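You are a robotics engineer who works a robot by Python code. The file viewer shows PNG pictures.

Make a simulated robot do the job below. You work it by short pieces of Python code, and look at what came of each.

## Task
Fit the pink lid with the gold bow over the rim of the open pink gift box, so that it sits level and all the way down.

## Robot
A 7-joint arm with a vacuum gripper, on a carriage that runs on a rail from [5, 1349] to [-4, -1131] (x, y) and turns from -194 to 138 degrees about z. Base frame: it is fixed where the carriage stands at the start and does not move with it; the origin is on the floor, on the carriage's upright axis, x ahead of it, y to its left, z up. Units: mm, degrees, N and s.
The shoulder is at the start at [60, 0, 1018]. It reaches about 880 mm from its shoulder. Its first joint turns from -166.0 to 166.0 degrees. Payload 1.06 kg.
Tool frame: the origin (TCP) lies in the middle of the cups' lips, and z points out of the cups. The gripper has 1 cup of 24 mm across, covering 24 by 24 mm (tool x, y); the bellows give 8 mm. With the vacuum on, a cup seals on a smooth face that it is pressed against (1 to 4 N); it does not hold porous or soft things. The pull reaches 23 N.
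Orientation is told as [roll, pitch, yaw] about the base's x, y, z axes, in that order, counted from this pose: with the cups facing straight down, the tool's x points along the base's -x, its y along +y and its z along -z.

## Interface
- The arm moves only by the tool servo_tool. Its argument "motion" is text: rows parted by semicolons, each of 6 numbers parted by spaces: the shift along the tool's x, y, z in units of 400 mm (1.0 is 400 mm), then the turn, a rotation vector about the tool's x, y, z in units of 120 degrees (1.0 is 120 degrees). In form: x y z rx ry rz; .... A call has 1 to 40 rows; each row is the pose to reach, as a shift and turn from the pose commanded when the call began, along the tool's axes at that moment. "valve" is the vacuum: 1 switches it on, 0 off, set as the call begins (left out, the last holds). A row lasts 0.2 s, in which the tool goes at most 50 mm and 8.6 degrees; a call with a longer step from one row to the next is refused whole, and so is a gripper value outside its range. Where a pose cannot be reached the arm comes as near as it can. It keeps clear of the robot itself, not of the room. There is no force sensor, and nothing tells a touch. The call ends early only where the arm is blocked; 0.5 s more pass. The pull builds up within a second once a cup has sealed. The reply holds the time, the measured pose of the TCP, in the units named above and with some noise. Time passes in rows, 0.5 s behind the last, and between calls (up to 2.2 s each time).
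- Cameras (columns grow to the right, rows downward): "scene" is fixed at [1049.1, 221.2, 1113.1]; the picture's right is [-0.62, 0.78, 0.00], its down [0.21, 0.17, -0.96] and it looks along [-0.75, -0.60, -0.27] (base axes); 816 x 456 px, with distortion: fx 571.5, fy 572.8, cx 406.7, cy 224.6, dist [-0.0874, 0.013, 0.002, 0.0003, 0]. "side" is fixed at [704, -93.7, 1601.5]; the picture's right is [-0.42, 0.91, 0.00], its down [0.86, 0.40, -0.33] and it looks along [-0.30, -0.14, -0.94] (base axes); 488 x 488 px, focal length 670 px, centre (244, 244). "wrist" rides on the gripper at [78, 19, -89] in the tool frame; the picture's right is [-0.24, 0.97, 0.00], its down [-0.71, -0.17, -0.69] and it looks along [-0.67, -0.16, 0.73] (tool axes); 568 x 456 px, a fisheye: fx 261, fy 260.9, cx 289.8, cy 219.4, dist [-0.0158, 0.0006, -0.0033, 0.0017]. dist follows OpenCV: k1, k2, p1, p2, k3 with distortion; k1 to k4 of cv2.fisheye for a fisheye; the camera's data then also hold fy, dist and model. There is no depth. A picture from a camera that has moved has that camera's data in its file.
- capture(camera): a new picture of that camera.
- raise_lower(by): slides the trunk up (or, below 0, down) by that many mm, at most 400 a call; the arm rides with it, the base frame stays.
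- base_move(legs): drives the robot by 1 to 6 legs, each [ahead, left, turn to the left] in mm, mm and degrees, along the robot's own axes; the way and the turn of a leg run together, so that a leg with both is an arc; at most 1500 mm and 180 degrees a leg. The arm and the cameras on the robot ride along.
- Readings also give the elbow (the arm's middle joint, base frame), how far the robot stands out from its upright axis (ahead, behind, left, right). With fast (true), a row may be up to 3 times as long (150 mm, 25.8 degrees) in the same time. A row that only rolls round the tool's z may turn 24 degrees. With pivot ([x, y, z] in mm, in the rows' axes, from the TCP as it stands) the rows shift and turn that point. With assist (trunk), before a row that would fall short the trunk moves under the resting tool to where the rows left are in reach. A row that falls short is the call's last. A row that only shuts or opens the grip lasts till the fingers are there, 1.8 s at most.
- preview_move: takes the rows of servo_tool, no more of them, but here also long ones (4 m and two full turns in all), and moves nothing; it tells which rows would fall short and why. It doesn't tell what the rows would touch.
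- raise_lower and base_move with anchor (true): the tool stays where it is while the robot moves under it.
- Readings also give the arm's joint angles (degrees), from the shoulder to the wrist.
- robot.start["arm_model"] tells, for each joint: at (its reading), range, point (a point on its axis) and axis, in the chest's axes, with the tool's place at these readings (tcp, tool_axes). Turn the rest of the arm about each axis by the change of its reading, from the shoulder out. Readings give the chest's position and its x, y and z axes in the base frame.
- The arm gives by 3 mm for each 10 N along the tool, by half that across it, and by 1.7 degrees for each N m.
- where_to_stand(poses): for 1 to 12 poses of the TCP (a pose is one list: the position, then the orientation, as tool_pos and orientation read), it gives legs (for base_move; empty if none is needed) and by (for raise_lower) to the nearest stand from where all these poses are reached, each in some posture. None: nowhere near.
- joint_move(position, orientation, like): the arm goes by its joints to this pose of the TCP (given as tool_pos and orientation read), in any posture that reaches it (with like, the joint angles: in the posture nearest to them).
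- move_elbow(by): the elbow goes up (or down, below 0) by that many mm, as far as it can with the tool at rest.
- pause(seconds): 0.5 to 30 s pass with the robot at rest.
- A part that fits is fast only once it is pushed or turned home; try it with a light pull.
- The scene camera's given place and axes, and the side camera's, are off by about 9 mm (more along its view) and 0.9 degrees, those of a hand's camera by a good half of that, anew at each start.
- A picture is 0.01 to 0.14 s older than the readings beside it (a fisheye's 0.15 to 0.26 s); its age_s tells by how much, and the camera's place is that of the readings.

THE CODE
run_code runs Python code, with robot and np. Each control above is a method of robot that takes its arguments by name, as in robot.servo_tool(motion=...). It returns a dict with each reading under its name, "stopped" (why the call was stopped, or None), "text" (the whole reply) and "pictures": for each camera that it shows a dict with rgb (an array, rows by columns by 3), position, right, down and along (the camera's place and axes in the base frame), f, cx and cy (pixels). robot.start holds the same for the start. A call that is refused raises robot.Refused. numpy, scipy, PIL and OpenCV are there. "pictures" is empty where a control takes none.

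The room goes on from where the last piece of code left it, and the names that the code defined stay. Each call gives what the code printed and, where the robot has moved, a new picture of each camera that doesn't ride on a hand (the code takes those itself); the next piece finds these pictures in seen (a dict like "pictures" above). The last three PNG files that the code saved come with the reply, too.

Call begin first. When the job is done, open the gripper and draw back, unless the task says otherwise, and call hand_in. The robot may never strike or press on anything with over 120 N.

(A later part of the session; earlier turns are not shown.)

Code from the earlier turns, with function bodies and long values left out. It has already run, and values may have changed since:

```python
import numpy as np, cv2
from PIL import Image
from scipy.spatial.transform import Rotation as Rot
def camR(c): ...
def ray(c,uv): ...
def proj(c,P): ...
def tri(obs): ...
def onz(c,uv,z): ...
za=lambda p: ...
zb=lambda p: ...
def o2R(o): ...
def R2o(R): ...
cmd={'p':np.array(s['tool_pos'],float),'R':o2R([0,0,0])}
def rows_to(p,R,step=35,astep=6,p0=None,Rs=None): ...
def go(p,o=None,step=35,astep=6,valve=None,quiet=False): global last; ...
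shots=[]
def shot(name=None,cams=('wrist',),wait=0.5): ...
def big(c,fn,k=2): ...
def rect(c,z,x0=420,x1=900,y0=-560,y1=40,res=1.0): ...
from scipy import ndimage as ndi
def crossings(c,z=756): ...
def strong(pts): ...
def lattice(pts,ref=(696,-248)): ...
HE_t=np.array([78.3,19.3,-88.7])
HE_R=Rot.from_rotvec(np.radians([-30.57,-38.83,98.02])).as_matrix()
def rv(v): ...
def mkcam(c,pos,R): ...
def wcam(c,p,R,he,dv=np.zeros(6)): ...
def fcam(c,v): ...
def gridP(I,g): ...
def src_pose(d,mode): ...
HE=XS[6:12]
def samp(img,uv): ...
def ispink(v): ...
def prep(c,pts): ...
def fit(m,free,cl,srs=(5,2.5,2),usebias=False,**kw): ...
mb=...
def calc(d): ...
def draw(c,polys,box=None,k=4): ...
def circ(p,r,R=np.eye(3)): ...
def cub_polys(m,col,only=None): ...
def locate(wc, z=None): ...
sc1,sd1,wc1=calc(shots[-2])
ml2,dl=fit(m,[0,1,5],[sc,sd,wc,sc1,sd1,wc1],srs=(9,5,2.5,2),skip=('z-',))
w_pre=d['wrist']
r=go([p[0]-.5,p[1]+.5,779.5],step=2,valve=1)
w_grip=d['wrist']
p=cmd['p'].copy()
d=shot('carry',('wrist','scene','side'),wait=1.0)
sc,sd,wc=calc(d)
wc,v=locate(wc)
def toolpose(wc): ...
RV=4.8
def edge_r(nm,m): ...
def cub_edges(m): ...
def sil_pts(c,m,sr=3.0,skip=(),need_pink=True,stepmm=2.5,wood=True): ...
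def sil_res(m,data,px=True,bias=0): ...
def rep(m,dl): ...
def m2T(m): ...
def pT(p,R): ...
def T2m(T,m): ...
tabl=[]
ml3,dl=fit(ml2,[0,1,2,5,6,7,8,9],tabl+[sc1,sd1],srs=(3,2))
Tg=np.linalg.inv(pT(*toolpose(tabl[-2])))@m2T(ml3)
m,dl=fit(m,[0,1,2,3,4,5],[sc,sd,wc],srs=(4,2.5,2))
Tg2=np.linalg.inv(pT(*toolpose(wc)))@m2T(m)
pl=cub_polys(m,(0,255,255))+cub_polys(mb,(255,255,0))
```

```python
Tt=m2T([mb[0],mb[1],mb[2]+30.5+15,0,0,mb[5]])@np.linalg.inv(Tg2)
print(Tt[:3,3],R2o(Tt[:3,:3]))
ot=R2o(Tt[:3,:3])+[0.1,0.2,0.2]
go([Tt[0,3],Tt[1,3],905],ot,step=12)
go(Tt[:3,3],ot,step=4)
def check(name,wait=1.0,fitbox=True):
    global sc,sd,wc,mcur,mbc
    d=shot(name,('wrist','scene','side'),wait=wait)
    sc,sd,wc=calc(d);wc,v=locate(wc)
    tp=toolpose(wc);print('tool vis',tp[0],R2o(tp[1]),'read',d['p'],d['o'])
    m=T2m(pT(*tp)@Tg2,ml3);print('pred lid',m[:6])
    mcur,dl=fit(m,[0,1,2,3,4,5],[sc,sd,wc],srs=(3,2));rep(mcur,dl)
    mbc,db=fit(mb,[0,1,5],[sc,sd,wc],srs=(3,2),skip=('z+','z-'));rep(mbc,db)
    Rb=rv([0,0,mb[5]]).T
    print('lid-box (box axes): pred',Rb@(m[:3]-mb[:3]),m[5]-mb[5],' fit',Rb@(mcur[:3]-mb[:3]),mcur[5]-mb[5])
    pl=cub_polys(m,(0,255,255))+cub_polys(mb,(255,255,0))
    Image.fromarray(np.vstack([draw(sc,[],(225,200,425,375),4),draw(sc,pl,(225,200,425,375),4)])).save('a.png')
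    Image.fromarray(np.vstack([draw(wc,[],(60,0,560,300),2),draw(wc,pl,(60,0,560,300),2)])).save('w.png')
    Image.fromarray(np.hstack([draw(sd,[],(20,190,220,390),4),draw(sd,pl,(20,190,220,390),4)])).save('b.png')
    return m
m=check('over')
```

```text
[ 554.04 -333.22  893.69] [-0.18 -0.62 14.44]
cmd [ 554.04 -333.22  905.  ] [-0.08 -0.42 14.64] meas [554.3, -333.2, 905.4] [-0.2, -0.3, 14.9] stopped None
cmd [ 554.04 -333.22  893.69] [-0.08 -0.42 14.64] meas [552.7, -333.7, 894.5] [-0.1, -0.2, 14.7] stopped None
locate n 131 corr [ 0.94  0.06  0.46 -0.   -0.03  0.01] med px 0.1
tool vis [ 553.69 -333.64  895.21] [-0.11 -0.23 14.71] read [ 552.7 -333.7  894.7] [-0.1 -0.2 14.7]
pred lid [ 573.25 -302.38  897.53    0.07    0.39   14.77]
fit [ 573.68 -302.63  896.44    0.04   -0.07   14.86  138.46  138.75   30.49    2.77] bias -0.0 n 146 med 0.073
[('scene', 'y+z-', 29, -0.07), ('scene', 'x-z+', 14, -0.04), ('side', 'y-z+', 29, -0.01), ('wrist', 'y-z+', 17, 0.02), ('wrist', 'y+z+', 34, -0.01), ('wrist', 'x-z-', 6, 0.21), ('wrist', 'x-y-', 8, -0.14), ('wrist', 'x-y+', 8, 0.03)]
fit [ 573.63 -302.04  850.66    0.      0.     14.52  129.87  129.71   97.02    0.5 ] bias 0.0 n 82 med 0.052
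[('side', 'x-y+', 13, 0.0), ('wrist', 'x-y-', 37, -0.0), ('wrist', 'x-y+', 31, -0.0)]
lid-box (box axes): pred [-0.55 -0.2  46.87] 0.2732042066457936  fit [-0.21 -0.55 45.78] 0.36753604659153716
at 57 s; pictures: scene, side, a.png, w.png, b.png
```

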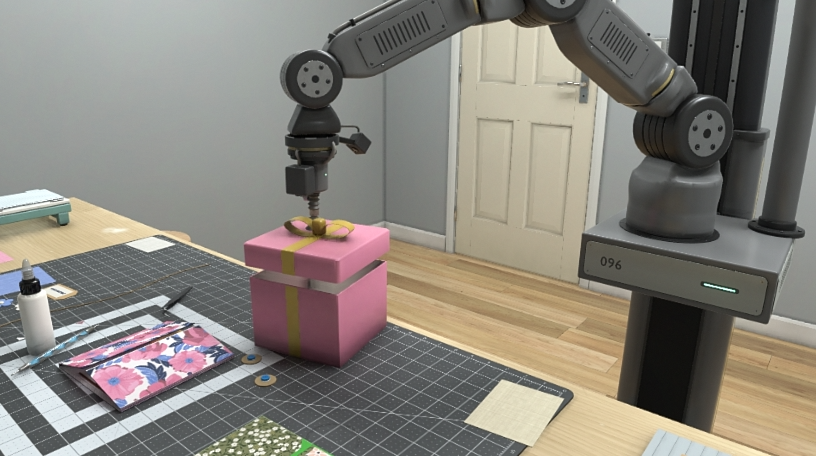

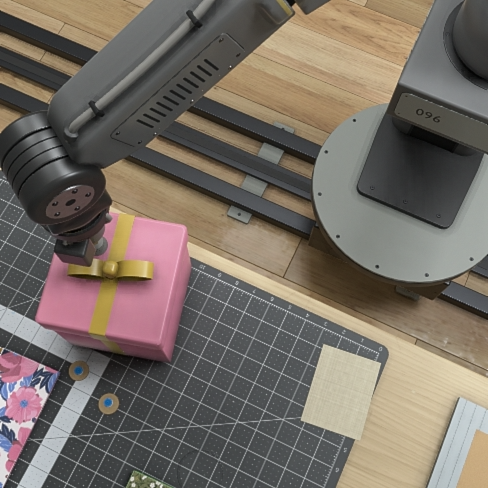

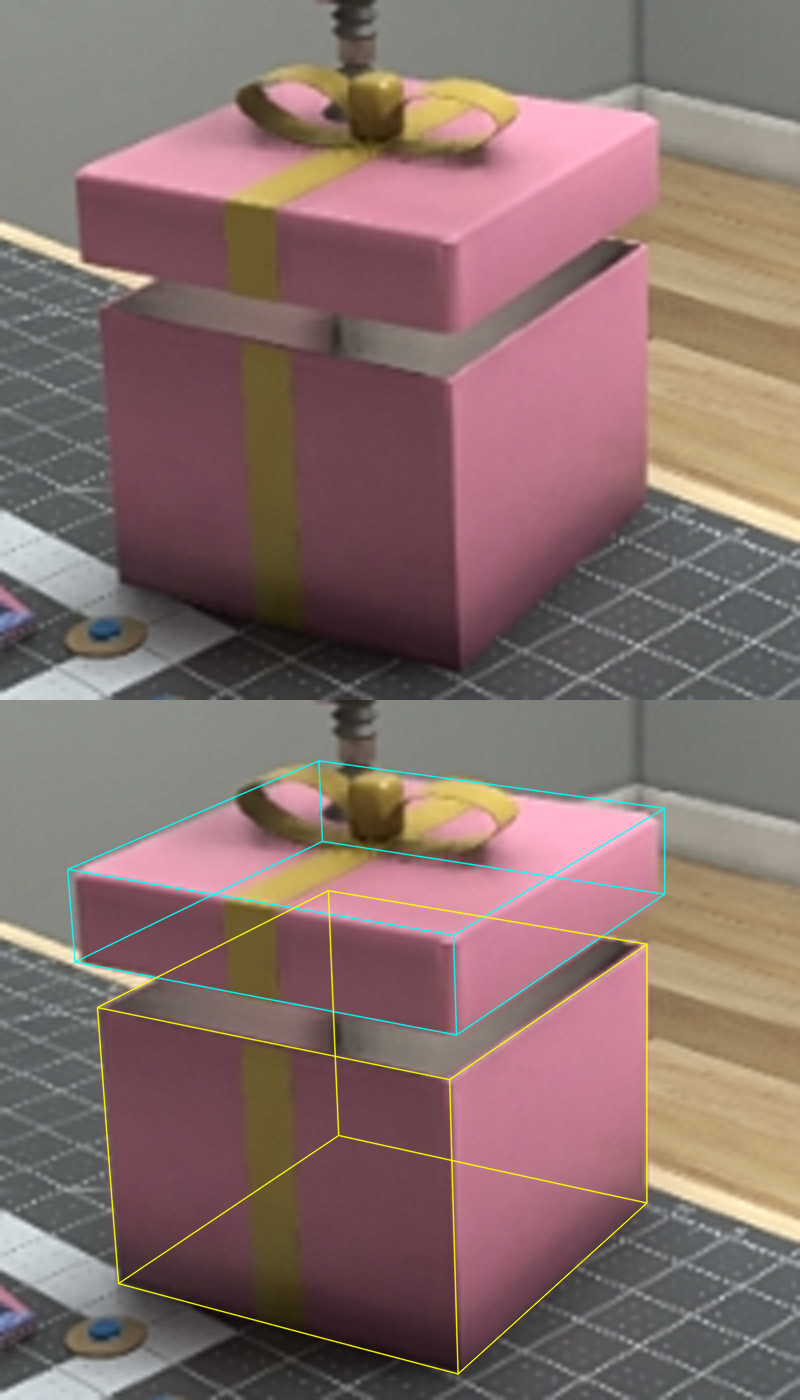

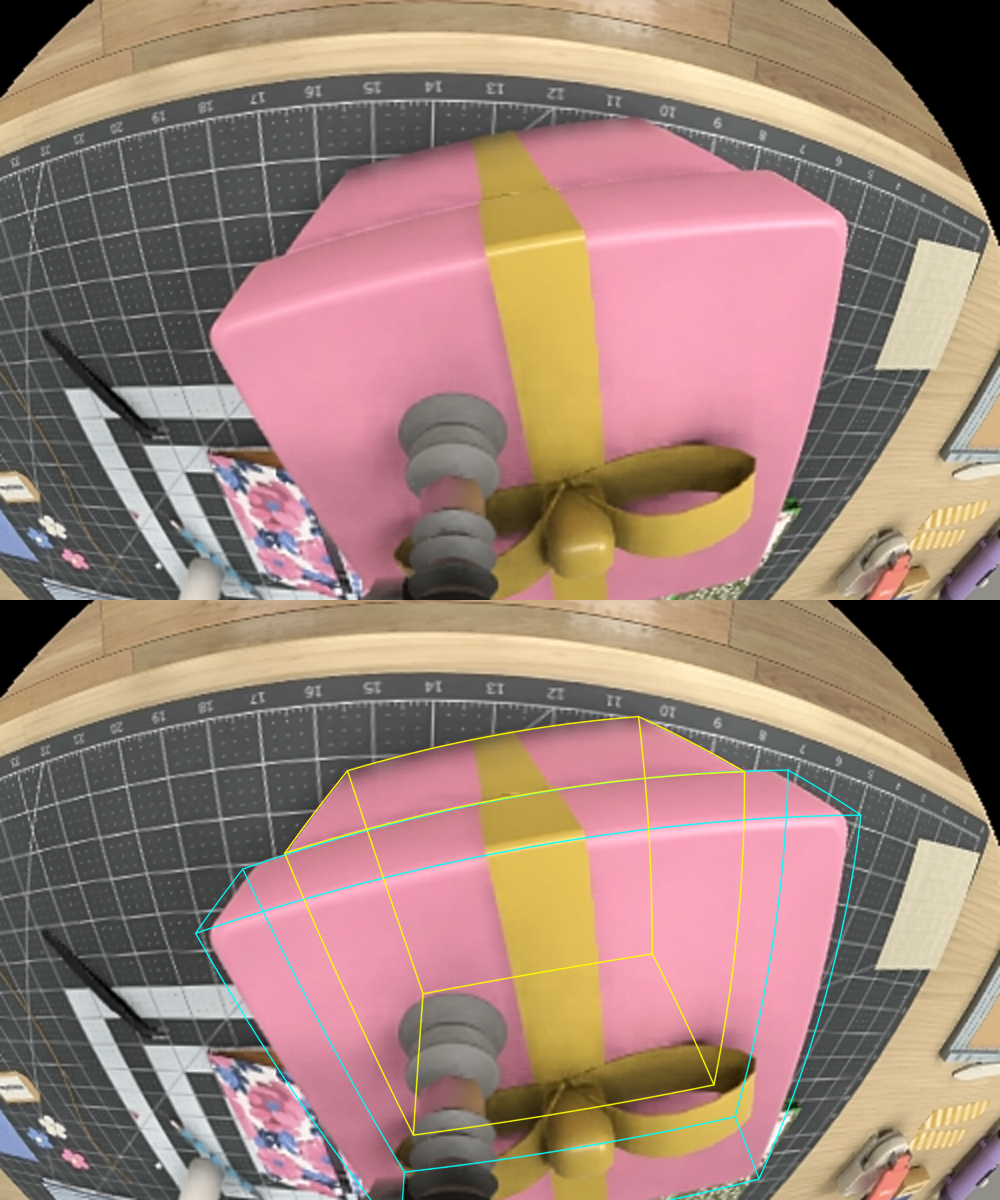

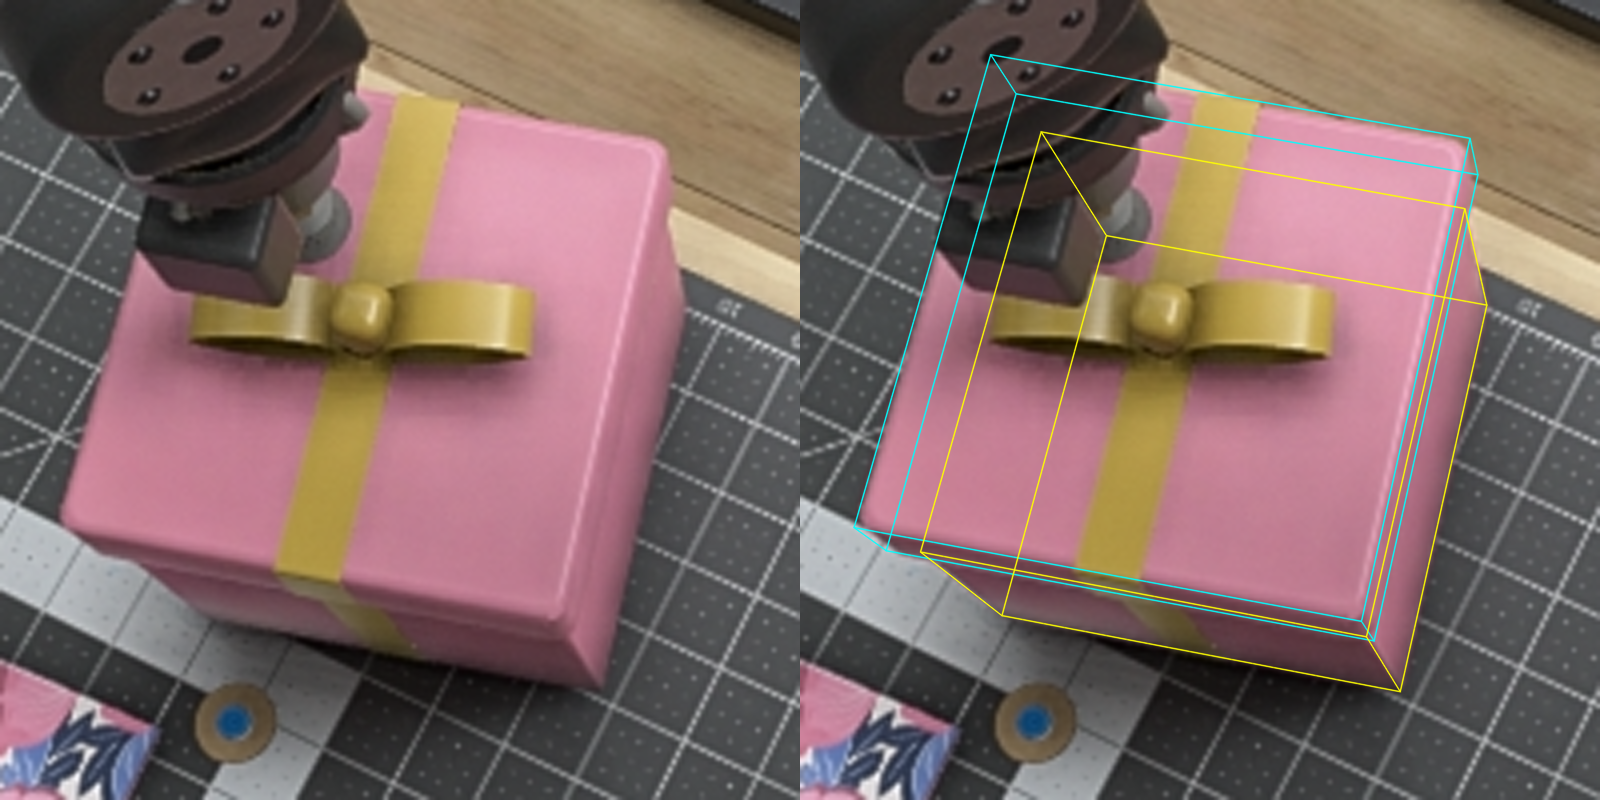

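```python
p=cmd['p']+np.array([0.1,0.5,-12.5]);ot=ot+[0,-0.1,-0.3]
go(p,ot,step=2.5)
m=check('near')
```

```text
cmd [ 554.14 -332.72  881.19] [-0.08 -0.52 14.34] meas [552.1, -332.9, 882.7] [0.1, -0.5, 14.4] stopped None
locate n 138 corr [ 1.24  0.02  0.12 -0.1   0.01 -0.04] med px 0.1
tool vis [ 553.32 -333.1   882.8 ] [ 0.01 -0.47 14.36] read [ 552.1 -332.9  882.7] [ 0.1 -0.5 14.4]
pred lid [ 573.07 -301.96  885.28    0.19    0.16   14.42]
fit [ 573.42 -301.93  884.13   -0.24   -0.33   14.41  138.46  138.75   30.49    2.77] bias 0.0 n 106 med 0.069
[('scene', 'x-z+', 4, 0.04), ('side', 'y-z+', 28, 0.04), ('wrist', 'y-z+', 15, -0.01), ('wrist', 'y+z+', 36, 0.01), ('wrist', 'x-z-', 6, 0.24), ('wrist', 'x-y-', 8, -0.06), ('wrist', 'x-y+', 8, -0.02)]
fit [ 573.63 -302.04  850.66    0.      0.     14.49  129.87  129.71   97.02    0.5 ] bias -0.0 n 74 med 0.052
[('side', 'x-y+', 13, 0.02), ('wrist', 'x-y-', 34, -0.01), ('wrist', 'x-y+', 26, -0.01)]
lid-box (box axes): pred [-0.63  0.25 34.62] -0.07737812491009954  fit [-0.28  0.2  33.47] -0.08672905447381396
at 59 s; pictures: scene, side, a.png, w.png, b.png
```

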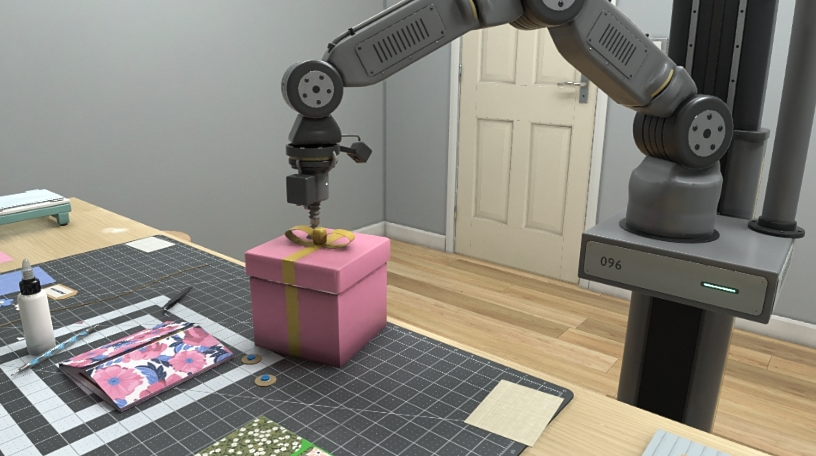

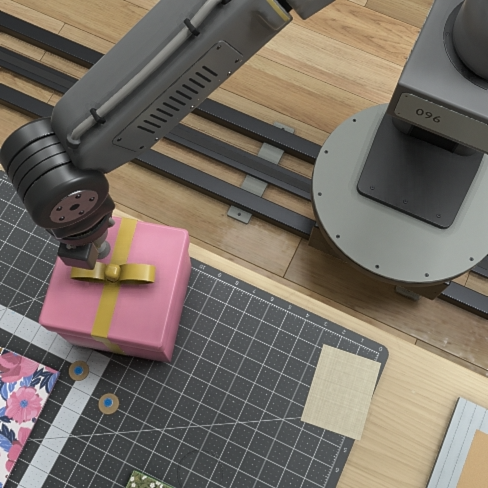

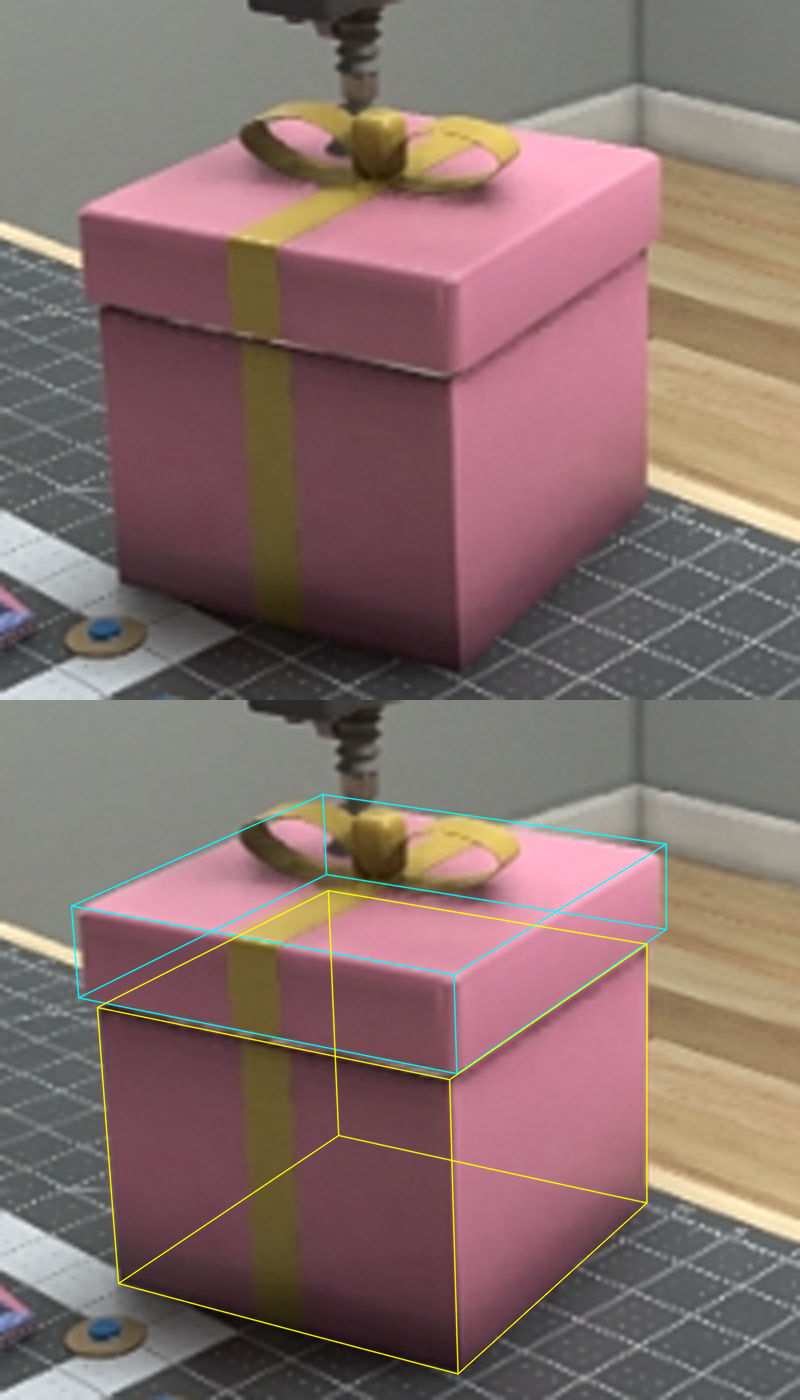

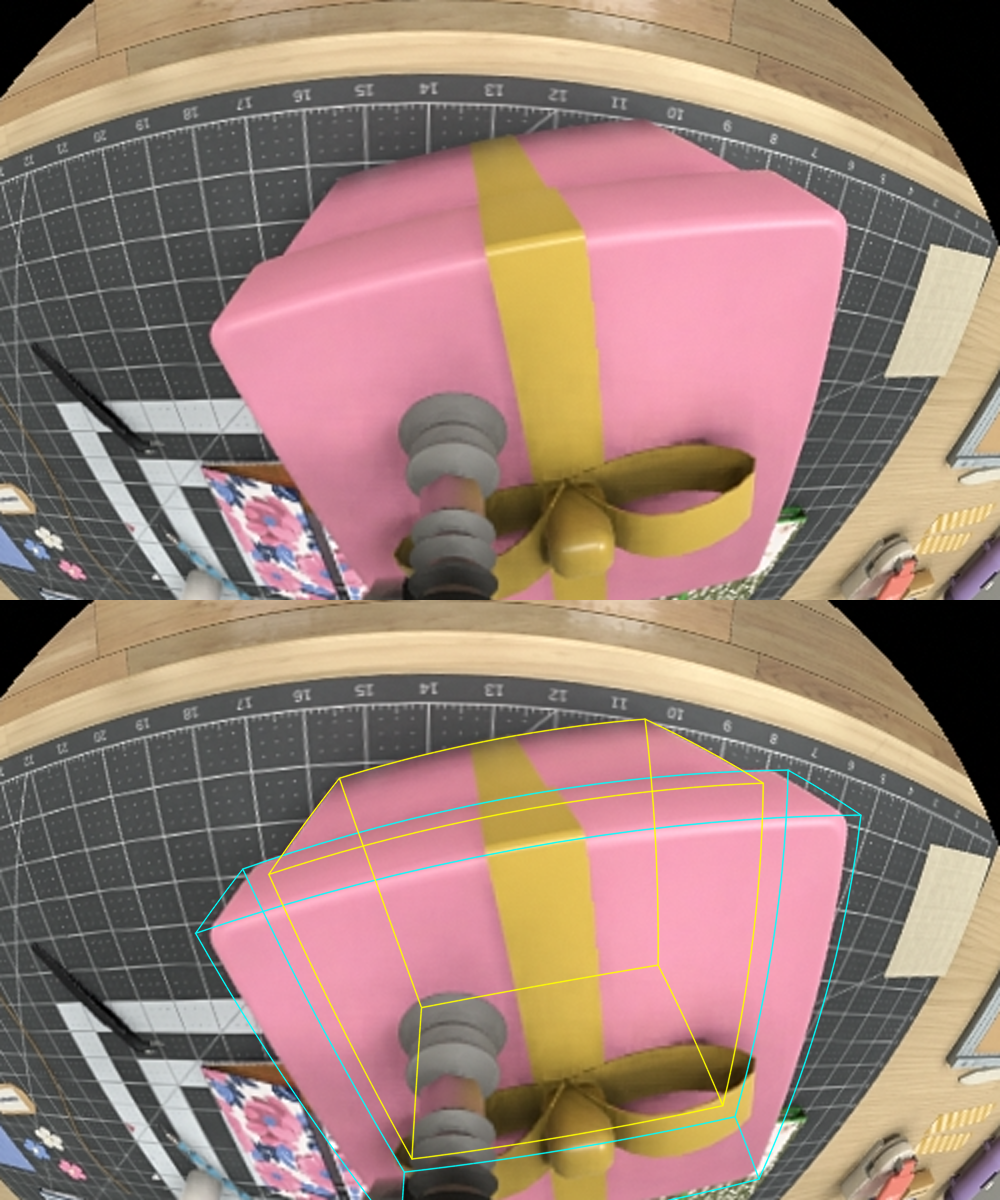

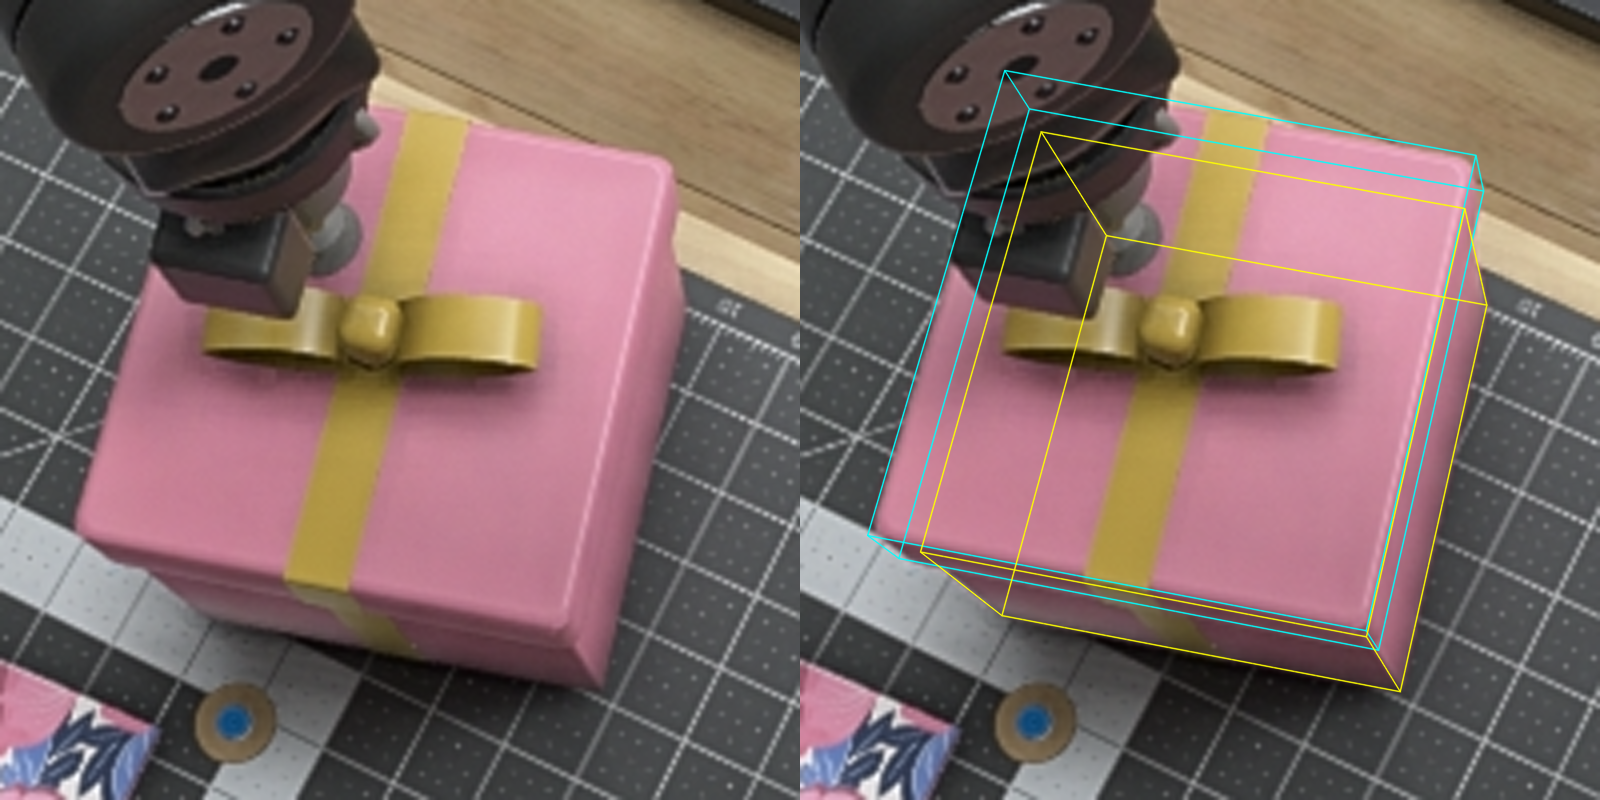

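```python
p=cmd['p']+np.array([0.5,0.0,-10]);ot=ot+[0,0.1,0.05]
go(p,ot,step=1.2)
m=check('in1')
```

```text
cmd [ 554.64 -332.72  871.19] [-0.08 -0.42 14.39] meas [554.4, -332.6, 871.8] [0.1, -0.4, 14.4] stopped None
locate n 131 corr [-0.56  0.05  0.6  -0.1  -0.01 -0.04] med px 0.11
tool vis [ 554.05 -332.77  872.5 ] [-0.   -0.48 14.36] read [ 554.6 -332.6  871.9] [ 0.1 -0.5 14.4]
pred lid [ 573.8  -301.64  874.99    0.18    0.14   14.42]
fit [ 574.17 -301.67  873.68   -0.16   -0.33   14.42  138.46  138.75   30.49    2.77] bias 0.0 n 102 med 0.063
[('side', 'y-z+', 29, 0.06), ('wrist', 'y-z+', 11, 0.02), ('wrist', 'y+z+', 39, 0.0), ('wrist', 'x-z-', 6, 0.16), ('wrist', 'x-y-', 8, -0.07), ('wrist', 'x-y+', 8, -0.0)]
fit [ 573.66 -301.97  850.66    0.      0.     14.52  129.87  129.71   97.02    0.5 ] bias -0.0 n 69 med 0.065
[('side', 'x-y+', 13, 0.02), ('wrist', 'x-y-', 31, -0.0), ('wrist', 'x-y+', 24, -0.0)]
lid-box (box axes): pred [ 0.16  0.38 24.33] -0.07755303944916037  fit [ 0.51  0.26 23.02] -0.07412242195578145
at 63 s; pictures: scene, side, a.png, w.png, b.png
```

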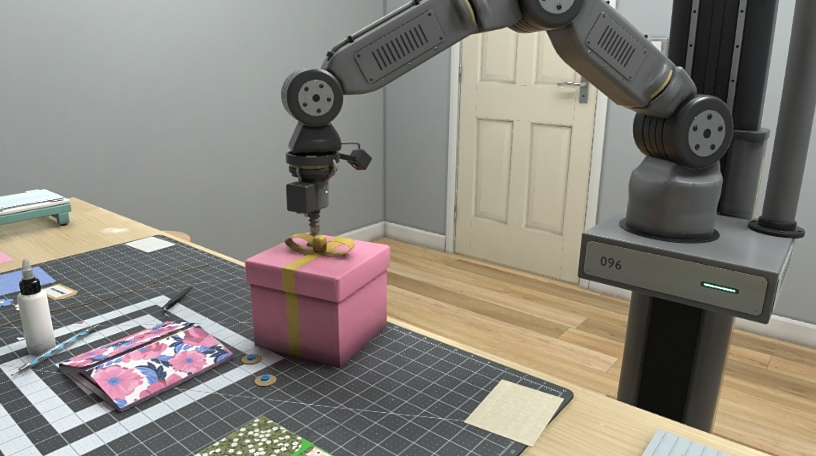

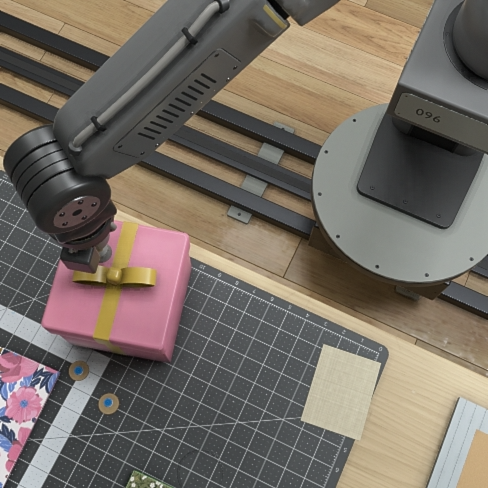

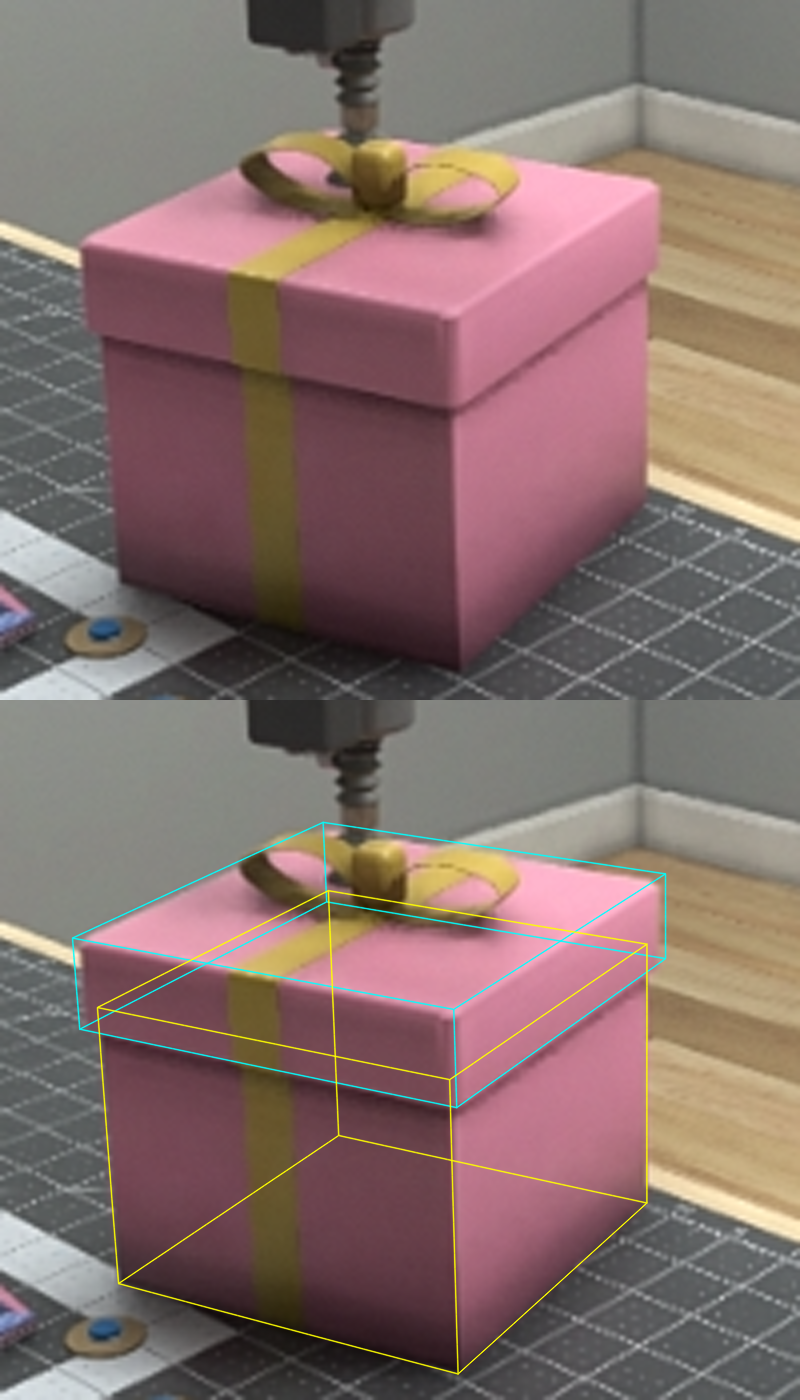

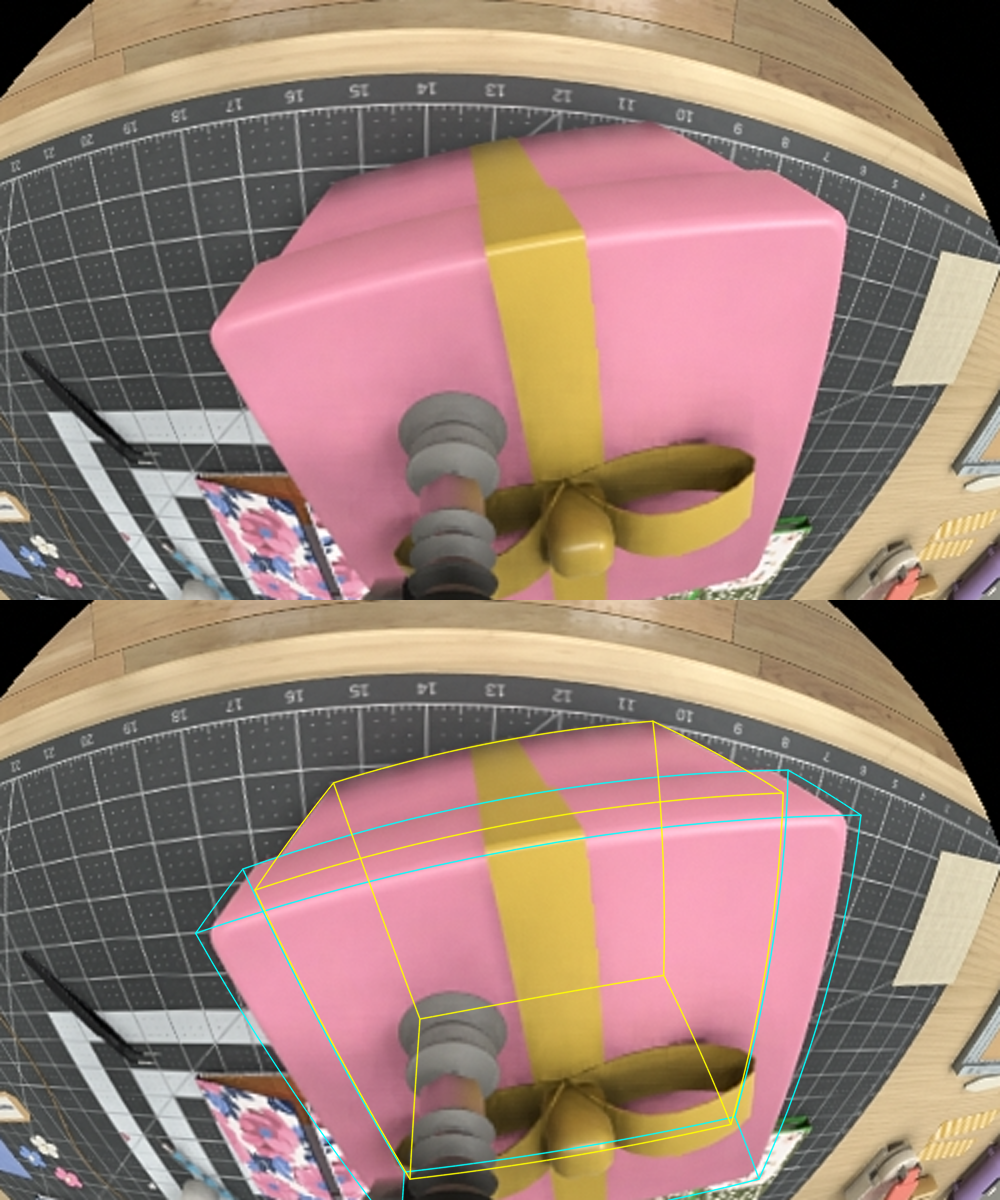

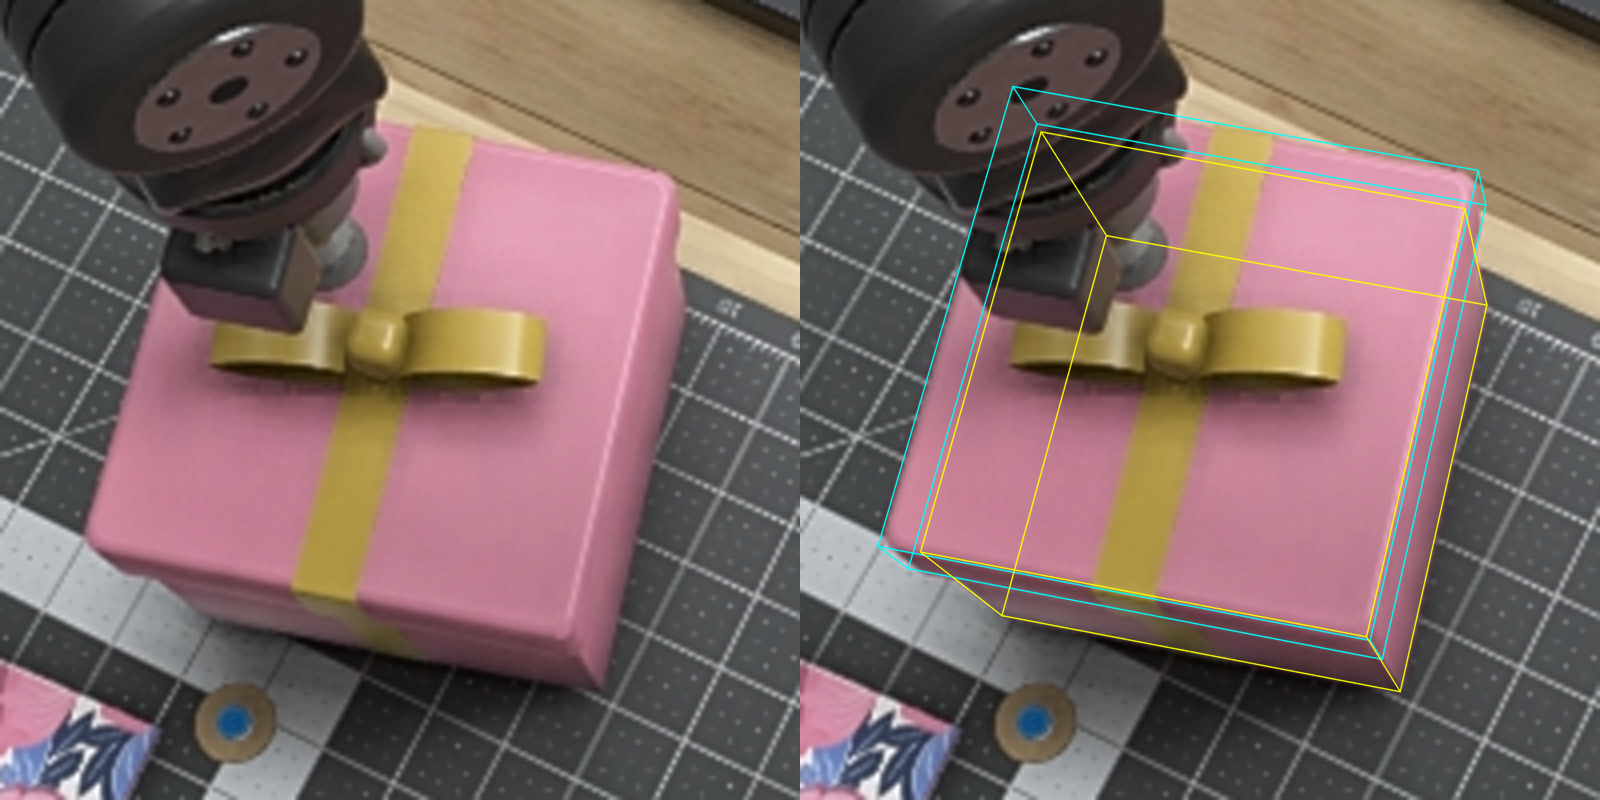

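```python
p=cmd['p'].copy()
for z in (860,853,849):
    r=go([p[0]-.2,p[1]-.1,z],ot,step=1.5)
    m=check('in%d'%z,wait=.6)
    if r['stopped'] or max(abs(mcur[3]),abs(mcur[4]))>1.5: break
```

```text
cmd [ 554.44 -332.82  860.  ] [-0.08 -0.42 14.39] meas [552.5, -334.4, 859.1] [0.1, -0.5, 14.4] stopped None
locate n 130 corr [ 0.91  1.03  1.6  -0.09 -0.01 -0.04] med px 0.1
tool vis [ 553.42 -333.56  860.91] [ 0.01 -0.48 14.36] read [ 552.5 -334.4  859.3] [ 0.1 -0.5 14.4]
pred lid [ 573.16 -302.43  863.4     0.19    0.14   14.42]
fit [ 573.45 -302.27  862.15   -0.45   -0.4    14.34  138.46  138.75   30.49    2.77] bias 0.0 n 113 med 0.076
[('scene', 'y-z+', 6, 0.07), ('side', 'y-z+', 30, 0.05), ('wrist', 'y-z+', 14, -0.0), ('wrist', 'y+z+', 41, 0.01), ('wrist', 'x-z-', 6, 0.22), ('wrist', 'x-y-', 8, -0.04), ('wrist', 'x-y+', 7, -0.01)]
fit [ 573.64 -301.99  850.66    0.      0.     14.5   129.87  129.71   97.02    0.5 ] bias -0.0 n 56 med 0.053
[('side', 'x-y+', 13, 0.01), ('wrist', 'x-y-', 25, 0.0), ('wrist', 'x-y+', 17, -0.01)]
lid-box (box axes): pred [-0.66 -0.22 12.74] -0.07351123984469687  fit [-0.33 -0.14 11.49] -0.1545057165571464
cmd [ 554.44 -332.82  853.  ] [-0.08 -0.42 14.39] meas [554.6, -334.1, 853.2] [0.1, -0.4, 14.4] stopped None
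locate n 133 corr [-1.01  1.28  0.77 -0.06 -0.1  -0.04] med px 0.11
tool vis [ 553.84 -332.98  854.2 ] [ 0.02 -0.48 14.36] read [ 554.7 -334.1  853.3] [ 0.1 -0.4 14.4]
pred lid [ 573.58 -301.85  856.69    0.19    0.14   14.42]
fit [ 573.97 -301.92  855.27   -0.11   -0.3    14.43  138.46  138.75   30.49    2.77] bias 0.0 n 113 med 0.076
[('side', 'y-z+', 29, 0.1), ('wrist', 'y-z+', 15, 0.0), ('wrist', 'y+z+', 42, 0.0), ('wrist', 'x-z-', 6, 0.18), ('wrist', 'x+z+', 4, -0.01), ('wrist', 'x-y-', 8, -0.08), ('wrist', 'x-y+', 8, -0.0)]
fit [ 573.66 -301.95  850.66    0.      0.     14.49  129.87  129.71   97.02    0.5 ] bias 0.0 n 53 med 0.06
[('side', 'x-y+', 13, 0.03), ('wrist', 'x-y-', 22, 0.0), ('wrist', 'x-y+', 17, 0.03)]
lid-box (box axes): pred [-0.1   0.24  6.03] -0.07671341989219371  fit [0.25 0.07 4.61] -0.06665563308247968
cmd [ 554.44 -332.82  849.  ] [-0.08 -0.42 14.39] meas [553.4, -333.0, 851.7] [0.1, -0.4, 14.4] stopped None
locate n 133 corr [-0.17  0.51  0.23 -0.14 -0.03 -0.02] med px 0.11
tool vis [ 553.27 -332.72  852.36] [-0.04 -0.49 14.38] read [ 553.4 -333.   852.1] [ 0.1 -0.5 14.4]
pred lid [ 573.   -301.58  854.83    0.14    0.13   14.44]
fit [ 573.34 -301.69  853.96    0.     -0.09   14.44  138.46  138.75   30.49    2.77] bias 0.0 n 121 med 0.079
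[('scene', 'y-z+', 3, 0.12), ('side', 'y-z+', 30, 0.13), ('wrist', 'y-z+', 15, 0.0), ('wrist', 'y+z+', 45, -0.0), ('wrist', 'x-z-', 6, 0.16), ('wrist', 'x+z+', 5, -0.01), ('wrist', 'x-y-', 8, -0.13), ('wrist', 'x-y+', 8, -0.01)]
fit [ 573.63 -301.97  850.66    0.      0.     14.49  129.87  129.71   97.02    0.5 ] bias -0.0 n 51 med 0.075
[('side', 'x-y+', 13, 0.04), ('wrist', 'x-y-', 21, -0.0), ('wrist', 'x-y+', 16, -0.01)]
lid-box (box axes): pred [-0.6   0.64  4.17] -0.05570289796777139  fit [-0.29  0.45  3.3 ] -0.05704996160030085
at 68 s; pictures: scene, side, a.png, w.png, b.png
```

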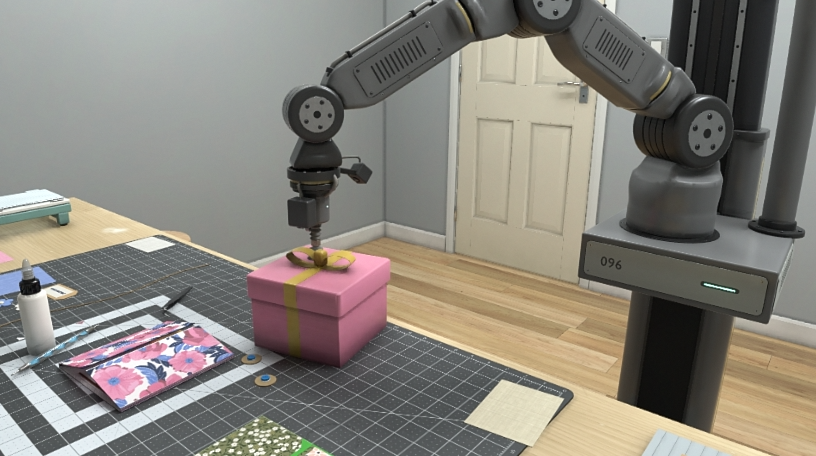

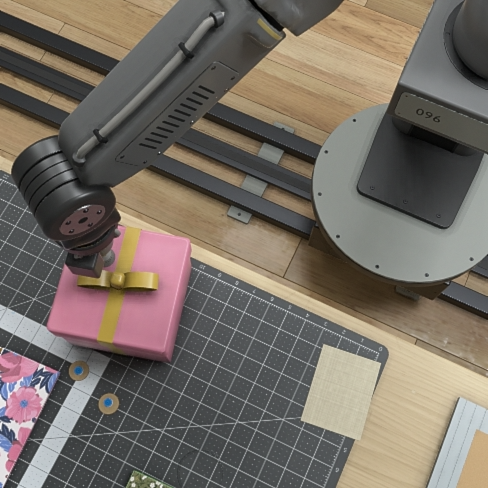

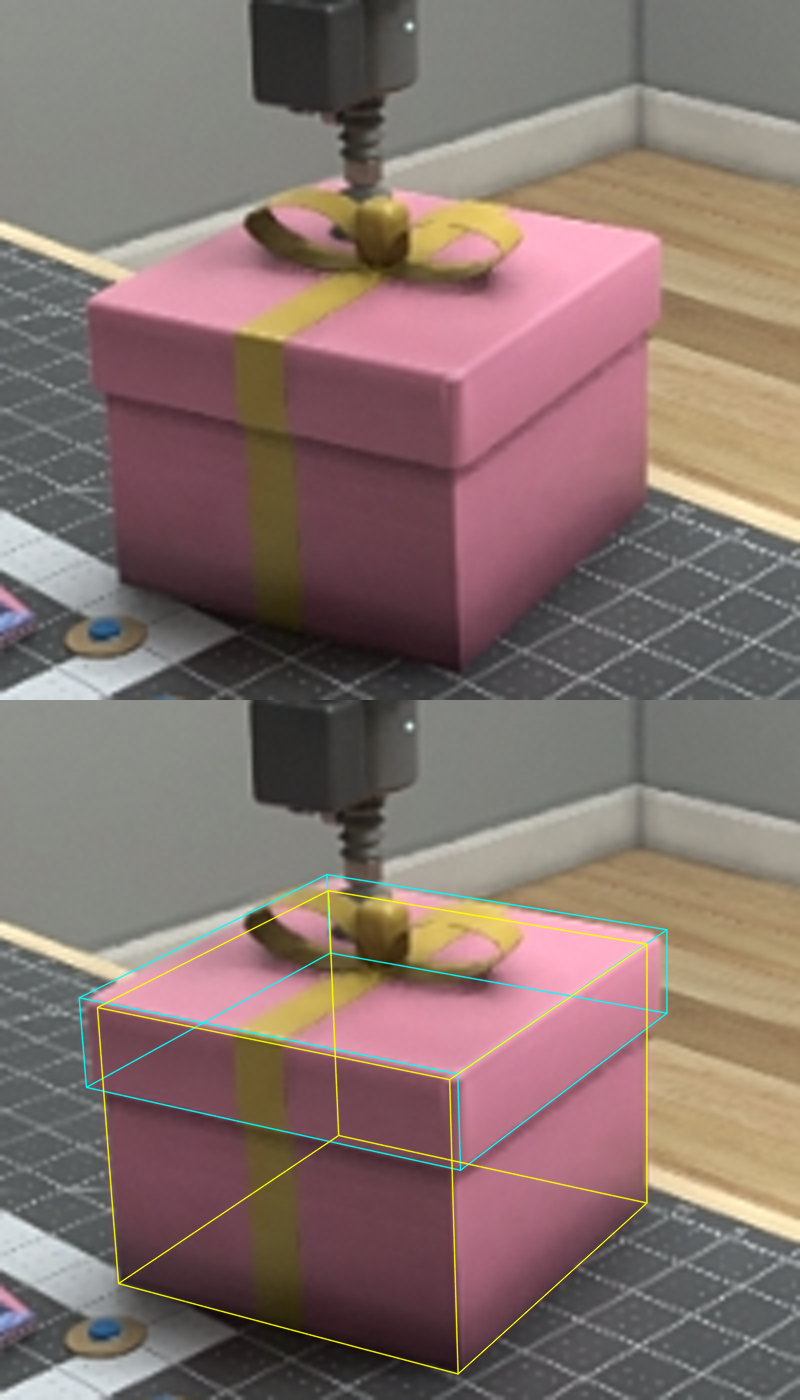

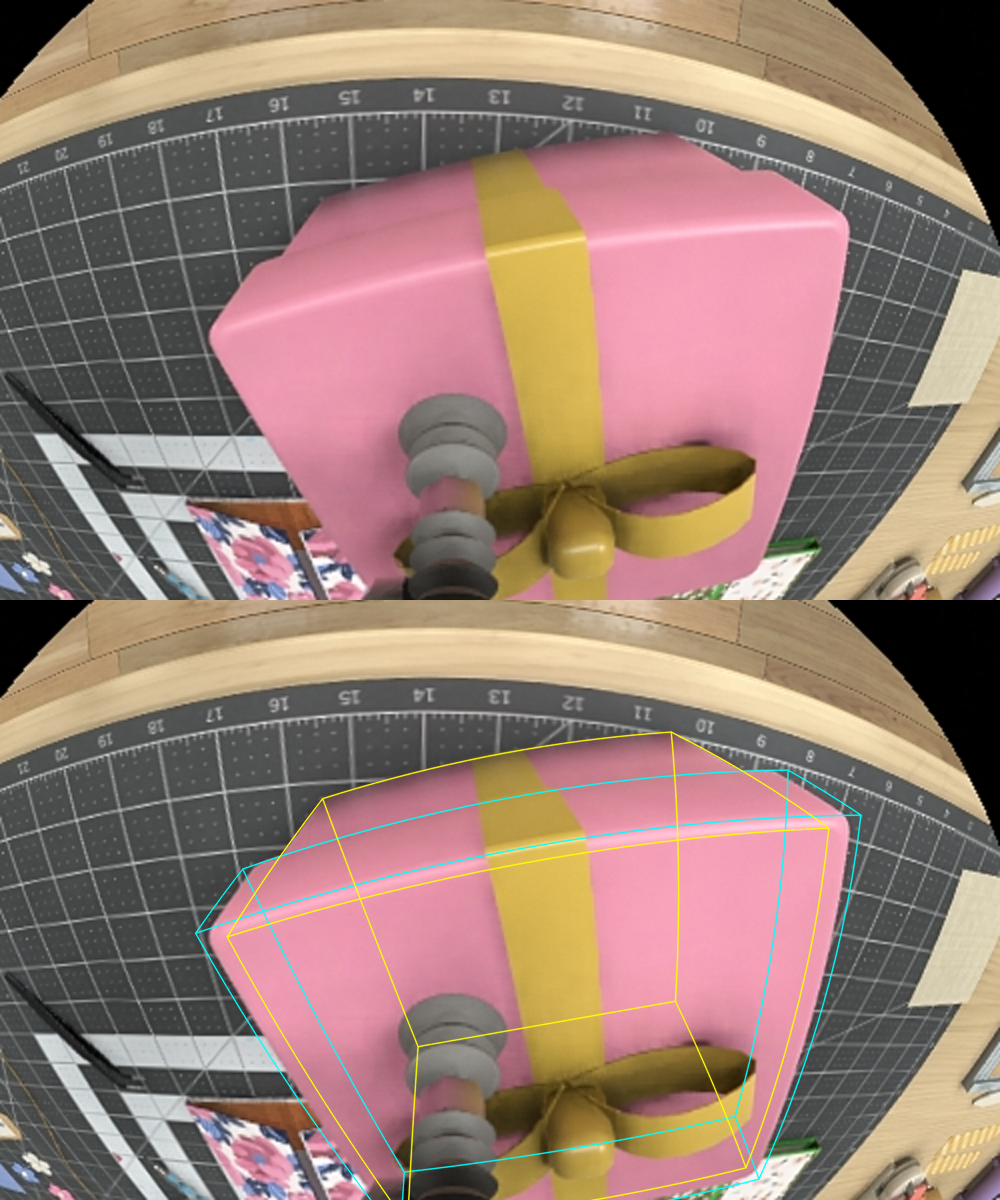

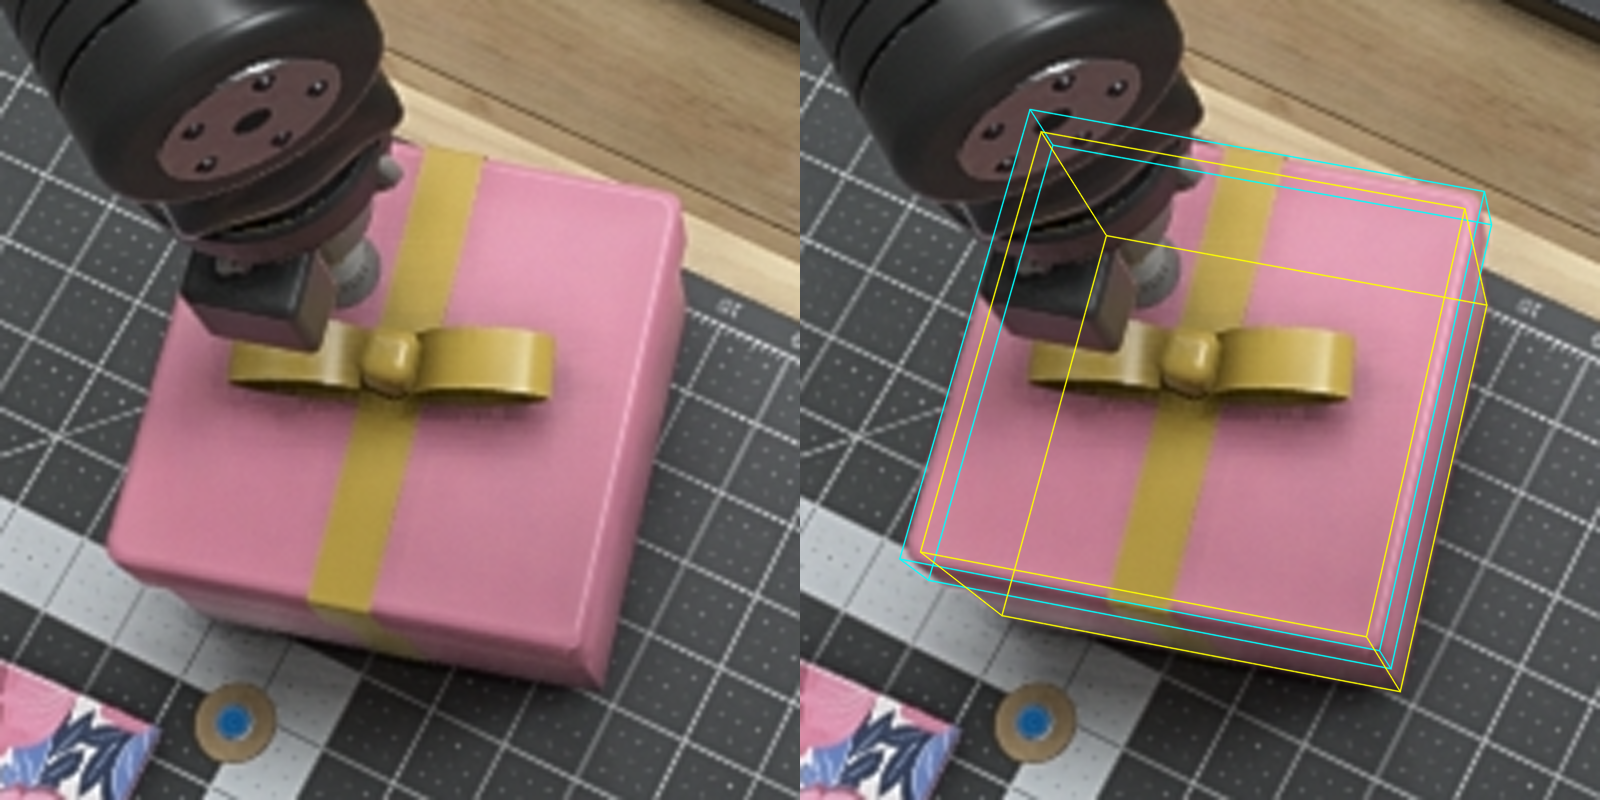

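```python
p=cmd['p'].copy()
r=go([p[0],p[1],845],ot,step=1)
m=check('press',wait=.8)
import os
for f in ('w.png','b.png'): os.remove(f)
```

```text
cmd [ 554.44 -332.82  845.  ] [-0.08 -0.42 14.39] meas [552.6, -333.7, 850.8] [0.0, -0.5, 14.4] stopped None
locate n 133 corr [ 0.41  0.92 -0.4  -0.08 -0.04 -0.01] med px 0.12
tool vis [ 553.17 -332.91  850.06] [-0.09 -0.52 14.39] read [ 552.7 -333.7  850.4] [ 0.  -0.5 14.4]
pred lid [ 572.9  -301.77  852.52    0.09    0.11   14.45]
fit [ 573.22 -301.9   852.91    0.02   -0.04   14.43  138.46  138.75   30.49    2.77] bias 0.0 n 119 med 0.064
[('side', 'y-z+', 31, 0.13), ('wrist', 'y-z+', 16, -0.01), ('wrist', 'y+z+', 45, 0.0), ('wrist', 'x-z-', 6, 0.1), ('wrist', 'x+z+', 4, -0.02), ('wrist', 'x-y-', 8, -0.14), ('wrist', 'x-y+', 8, -0.0)]
fit [ 573.67 -301.96  850.66    0.      0.     14.53  129.87  129.71   97.02    0.5 ] bias 0.0 n 52 med 0.062
[('side', 'x-y+', 13, 0.01), ('wrist', 'x-y-', 20, -0.0), ('wrist', 'x-y+', 18, -0.01)]
lid-box (box axes): pred [-0.74  0.48  1.86] -0.045548429483163844  fit [-0.46  0.28  2.25] -0.06021409253687793
at 70 s; pictures: scene, side, a.png
```

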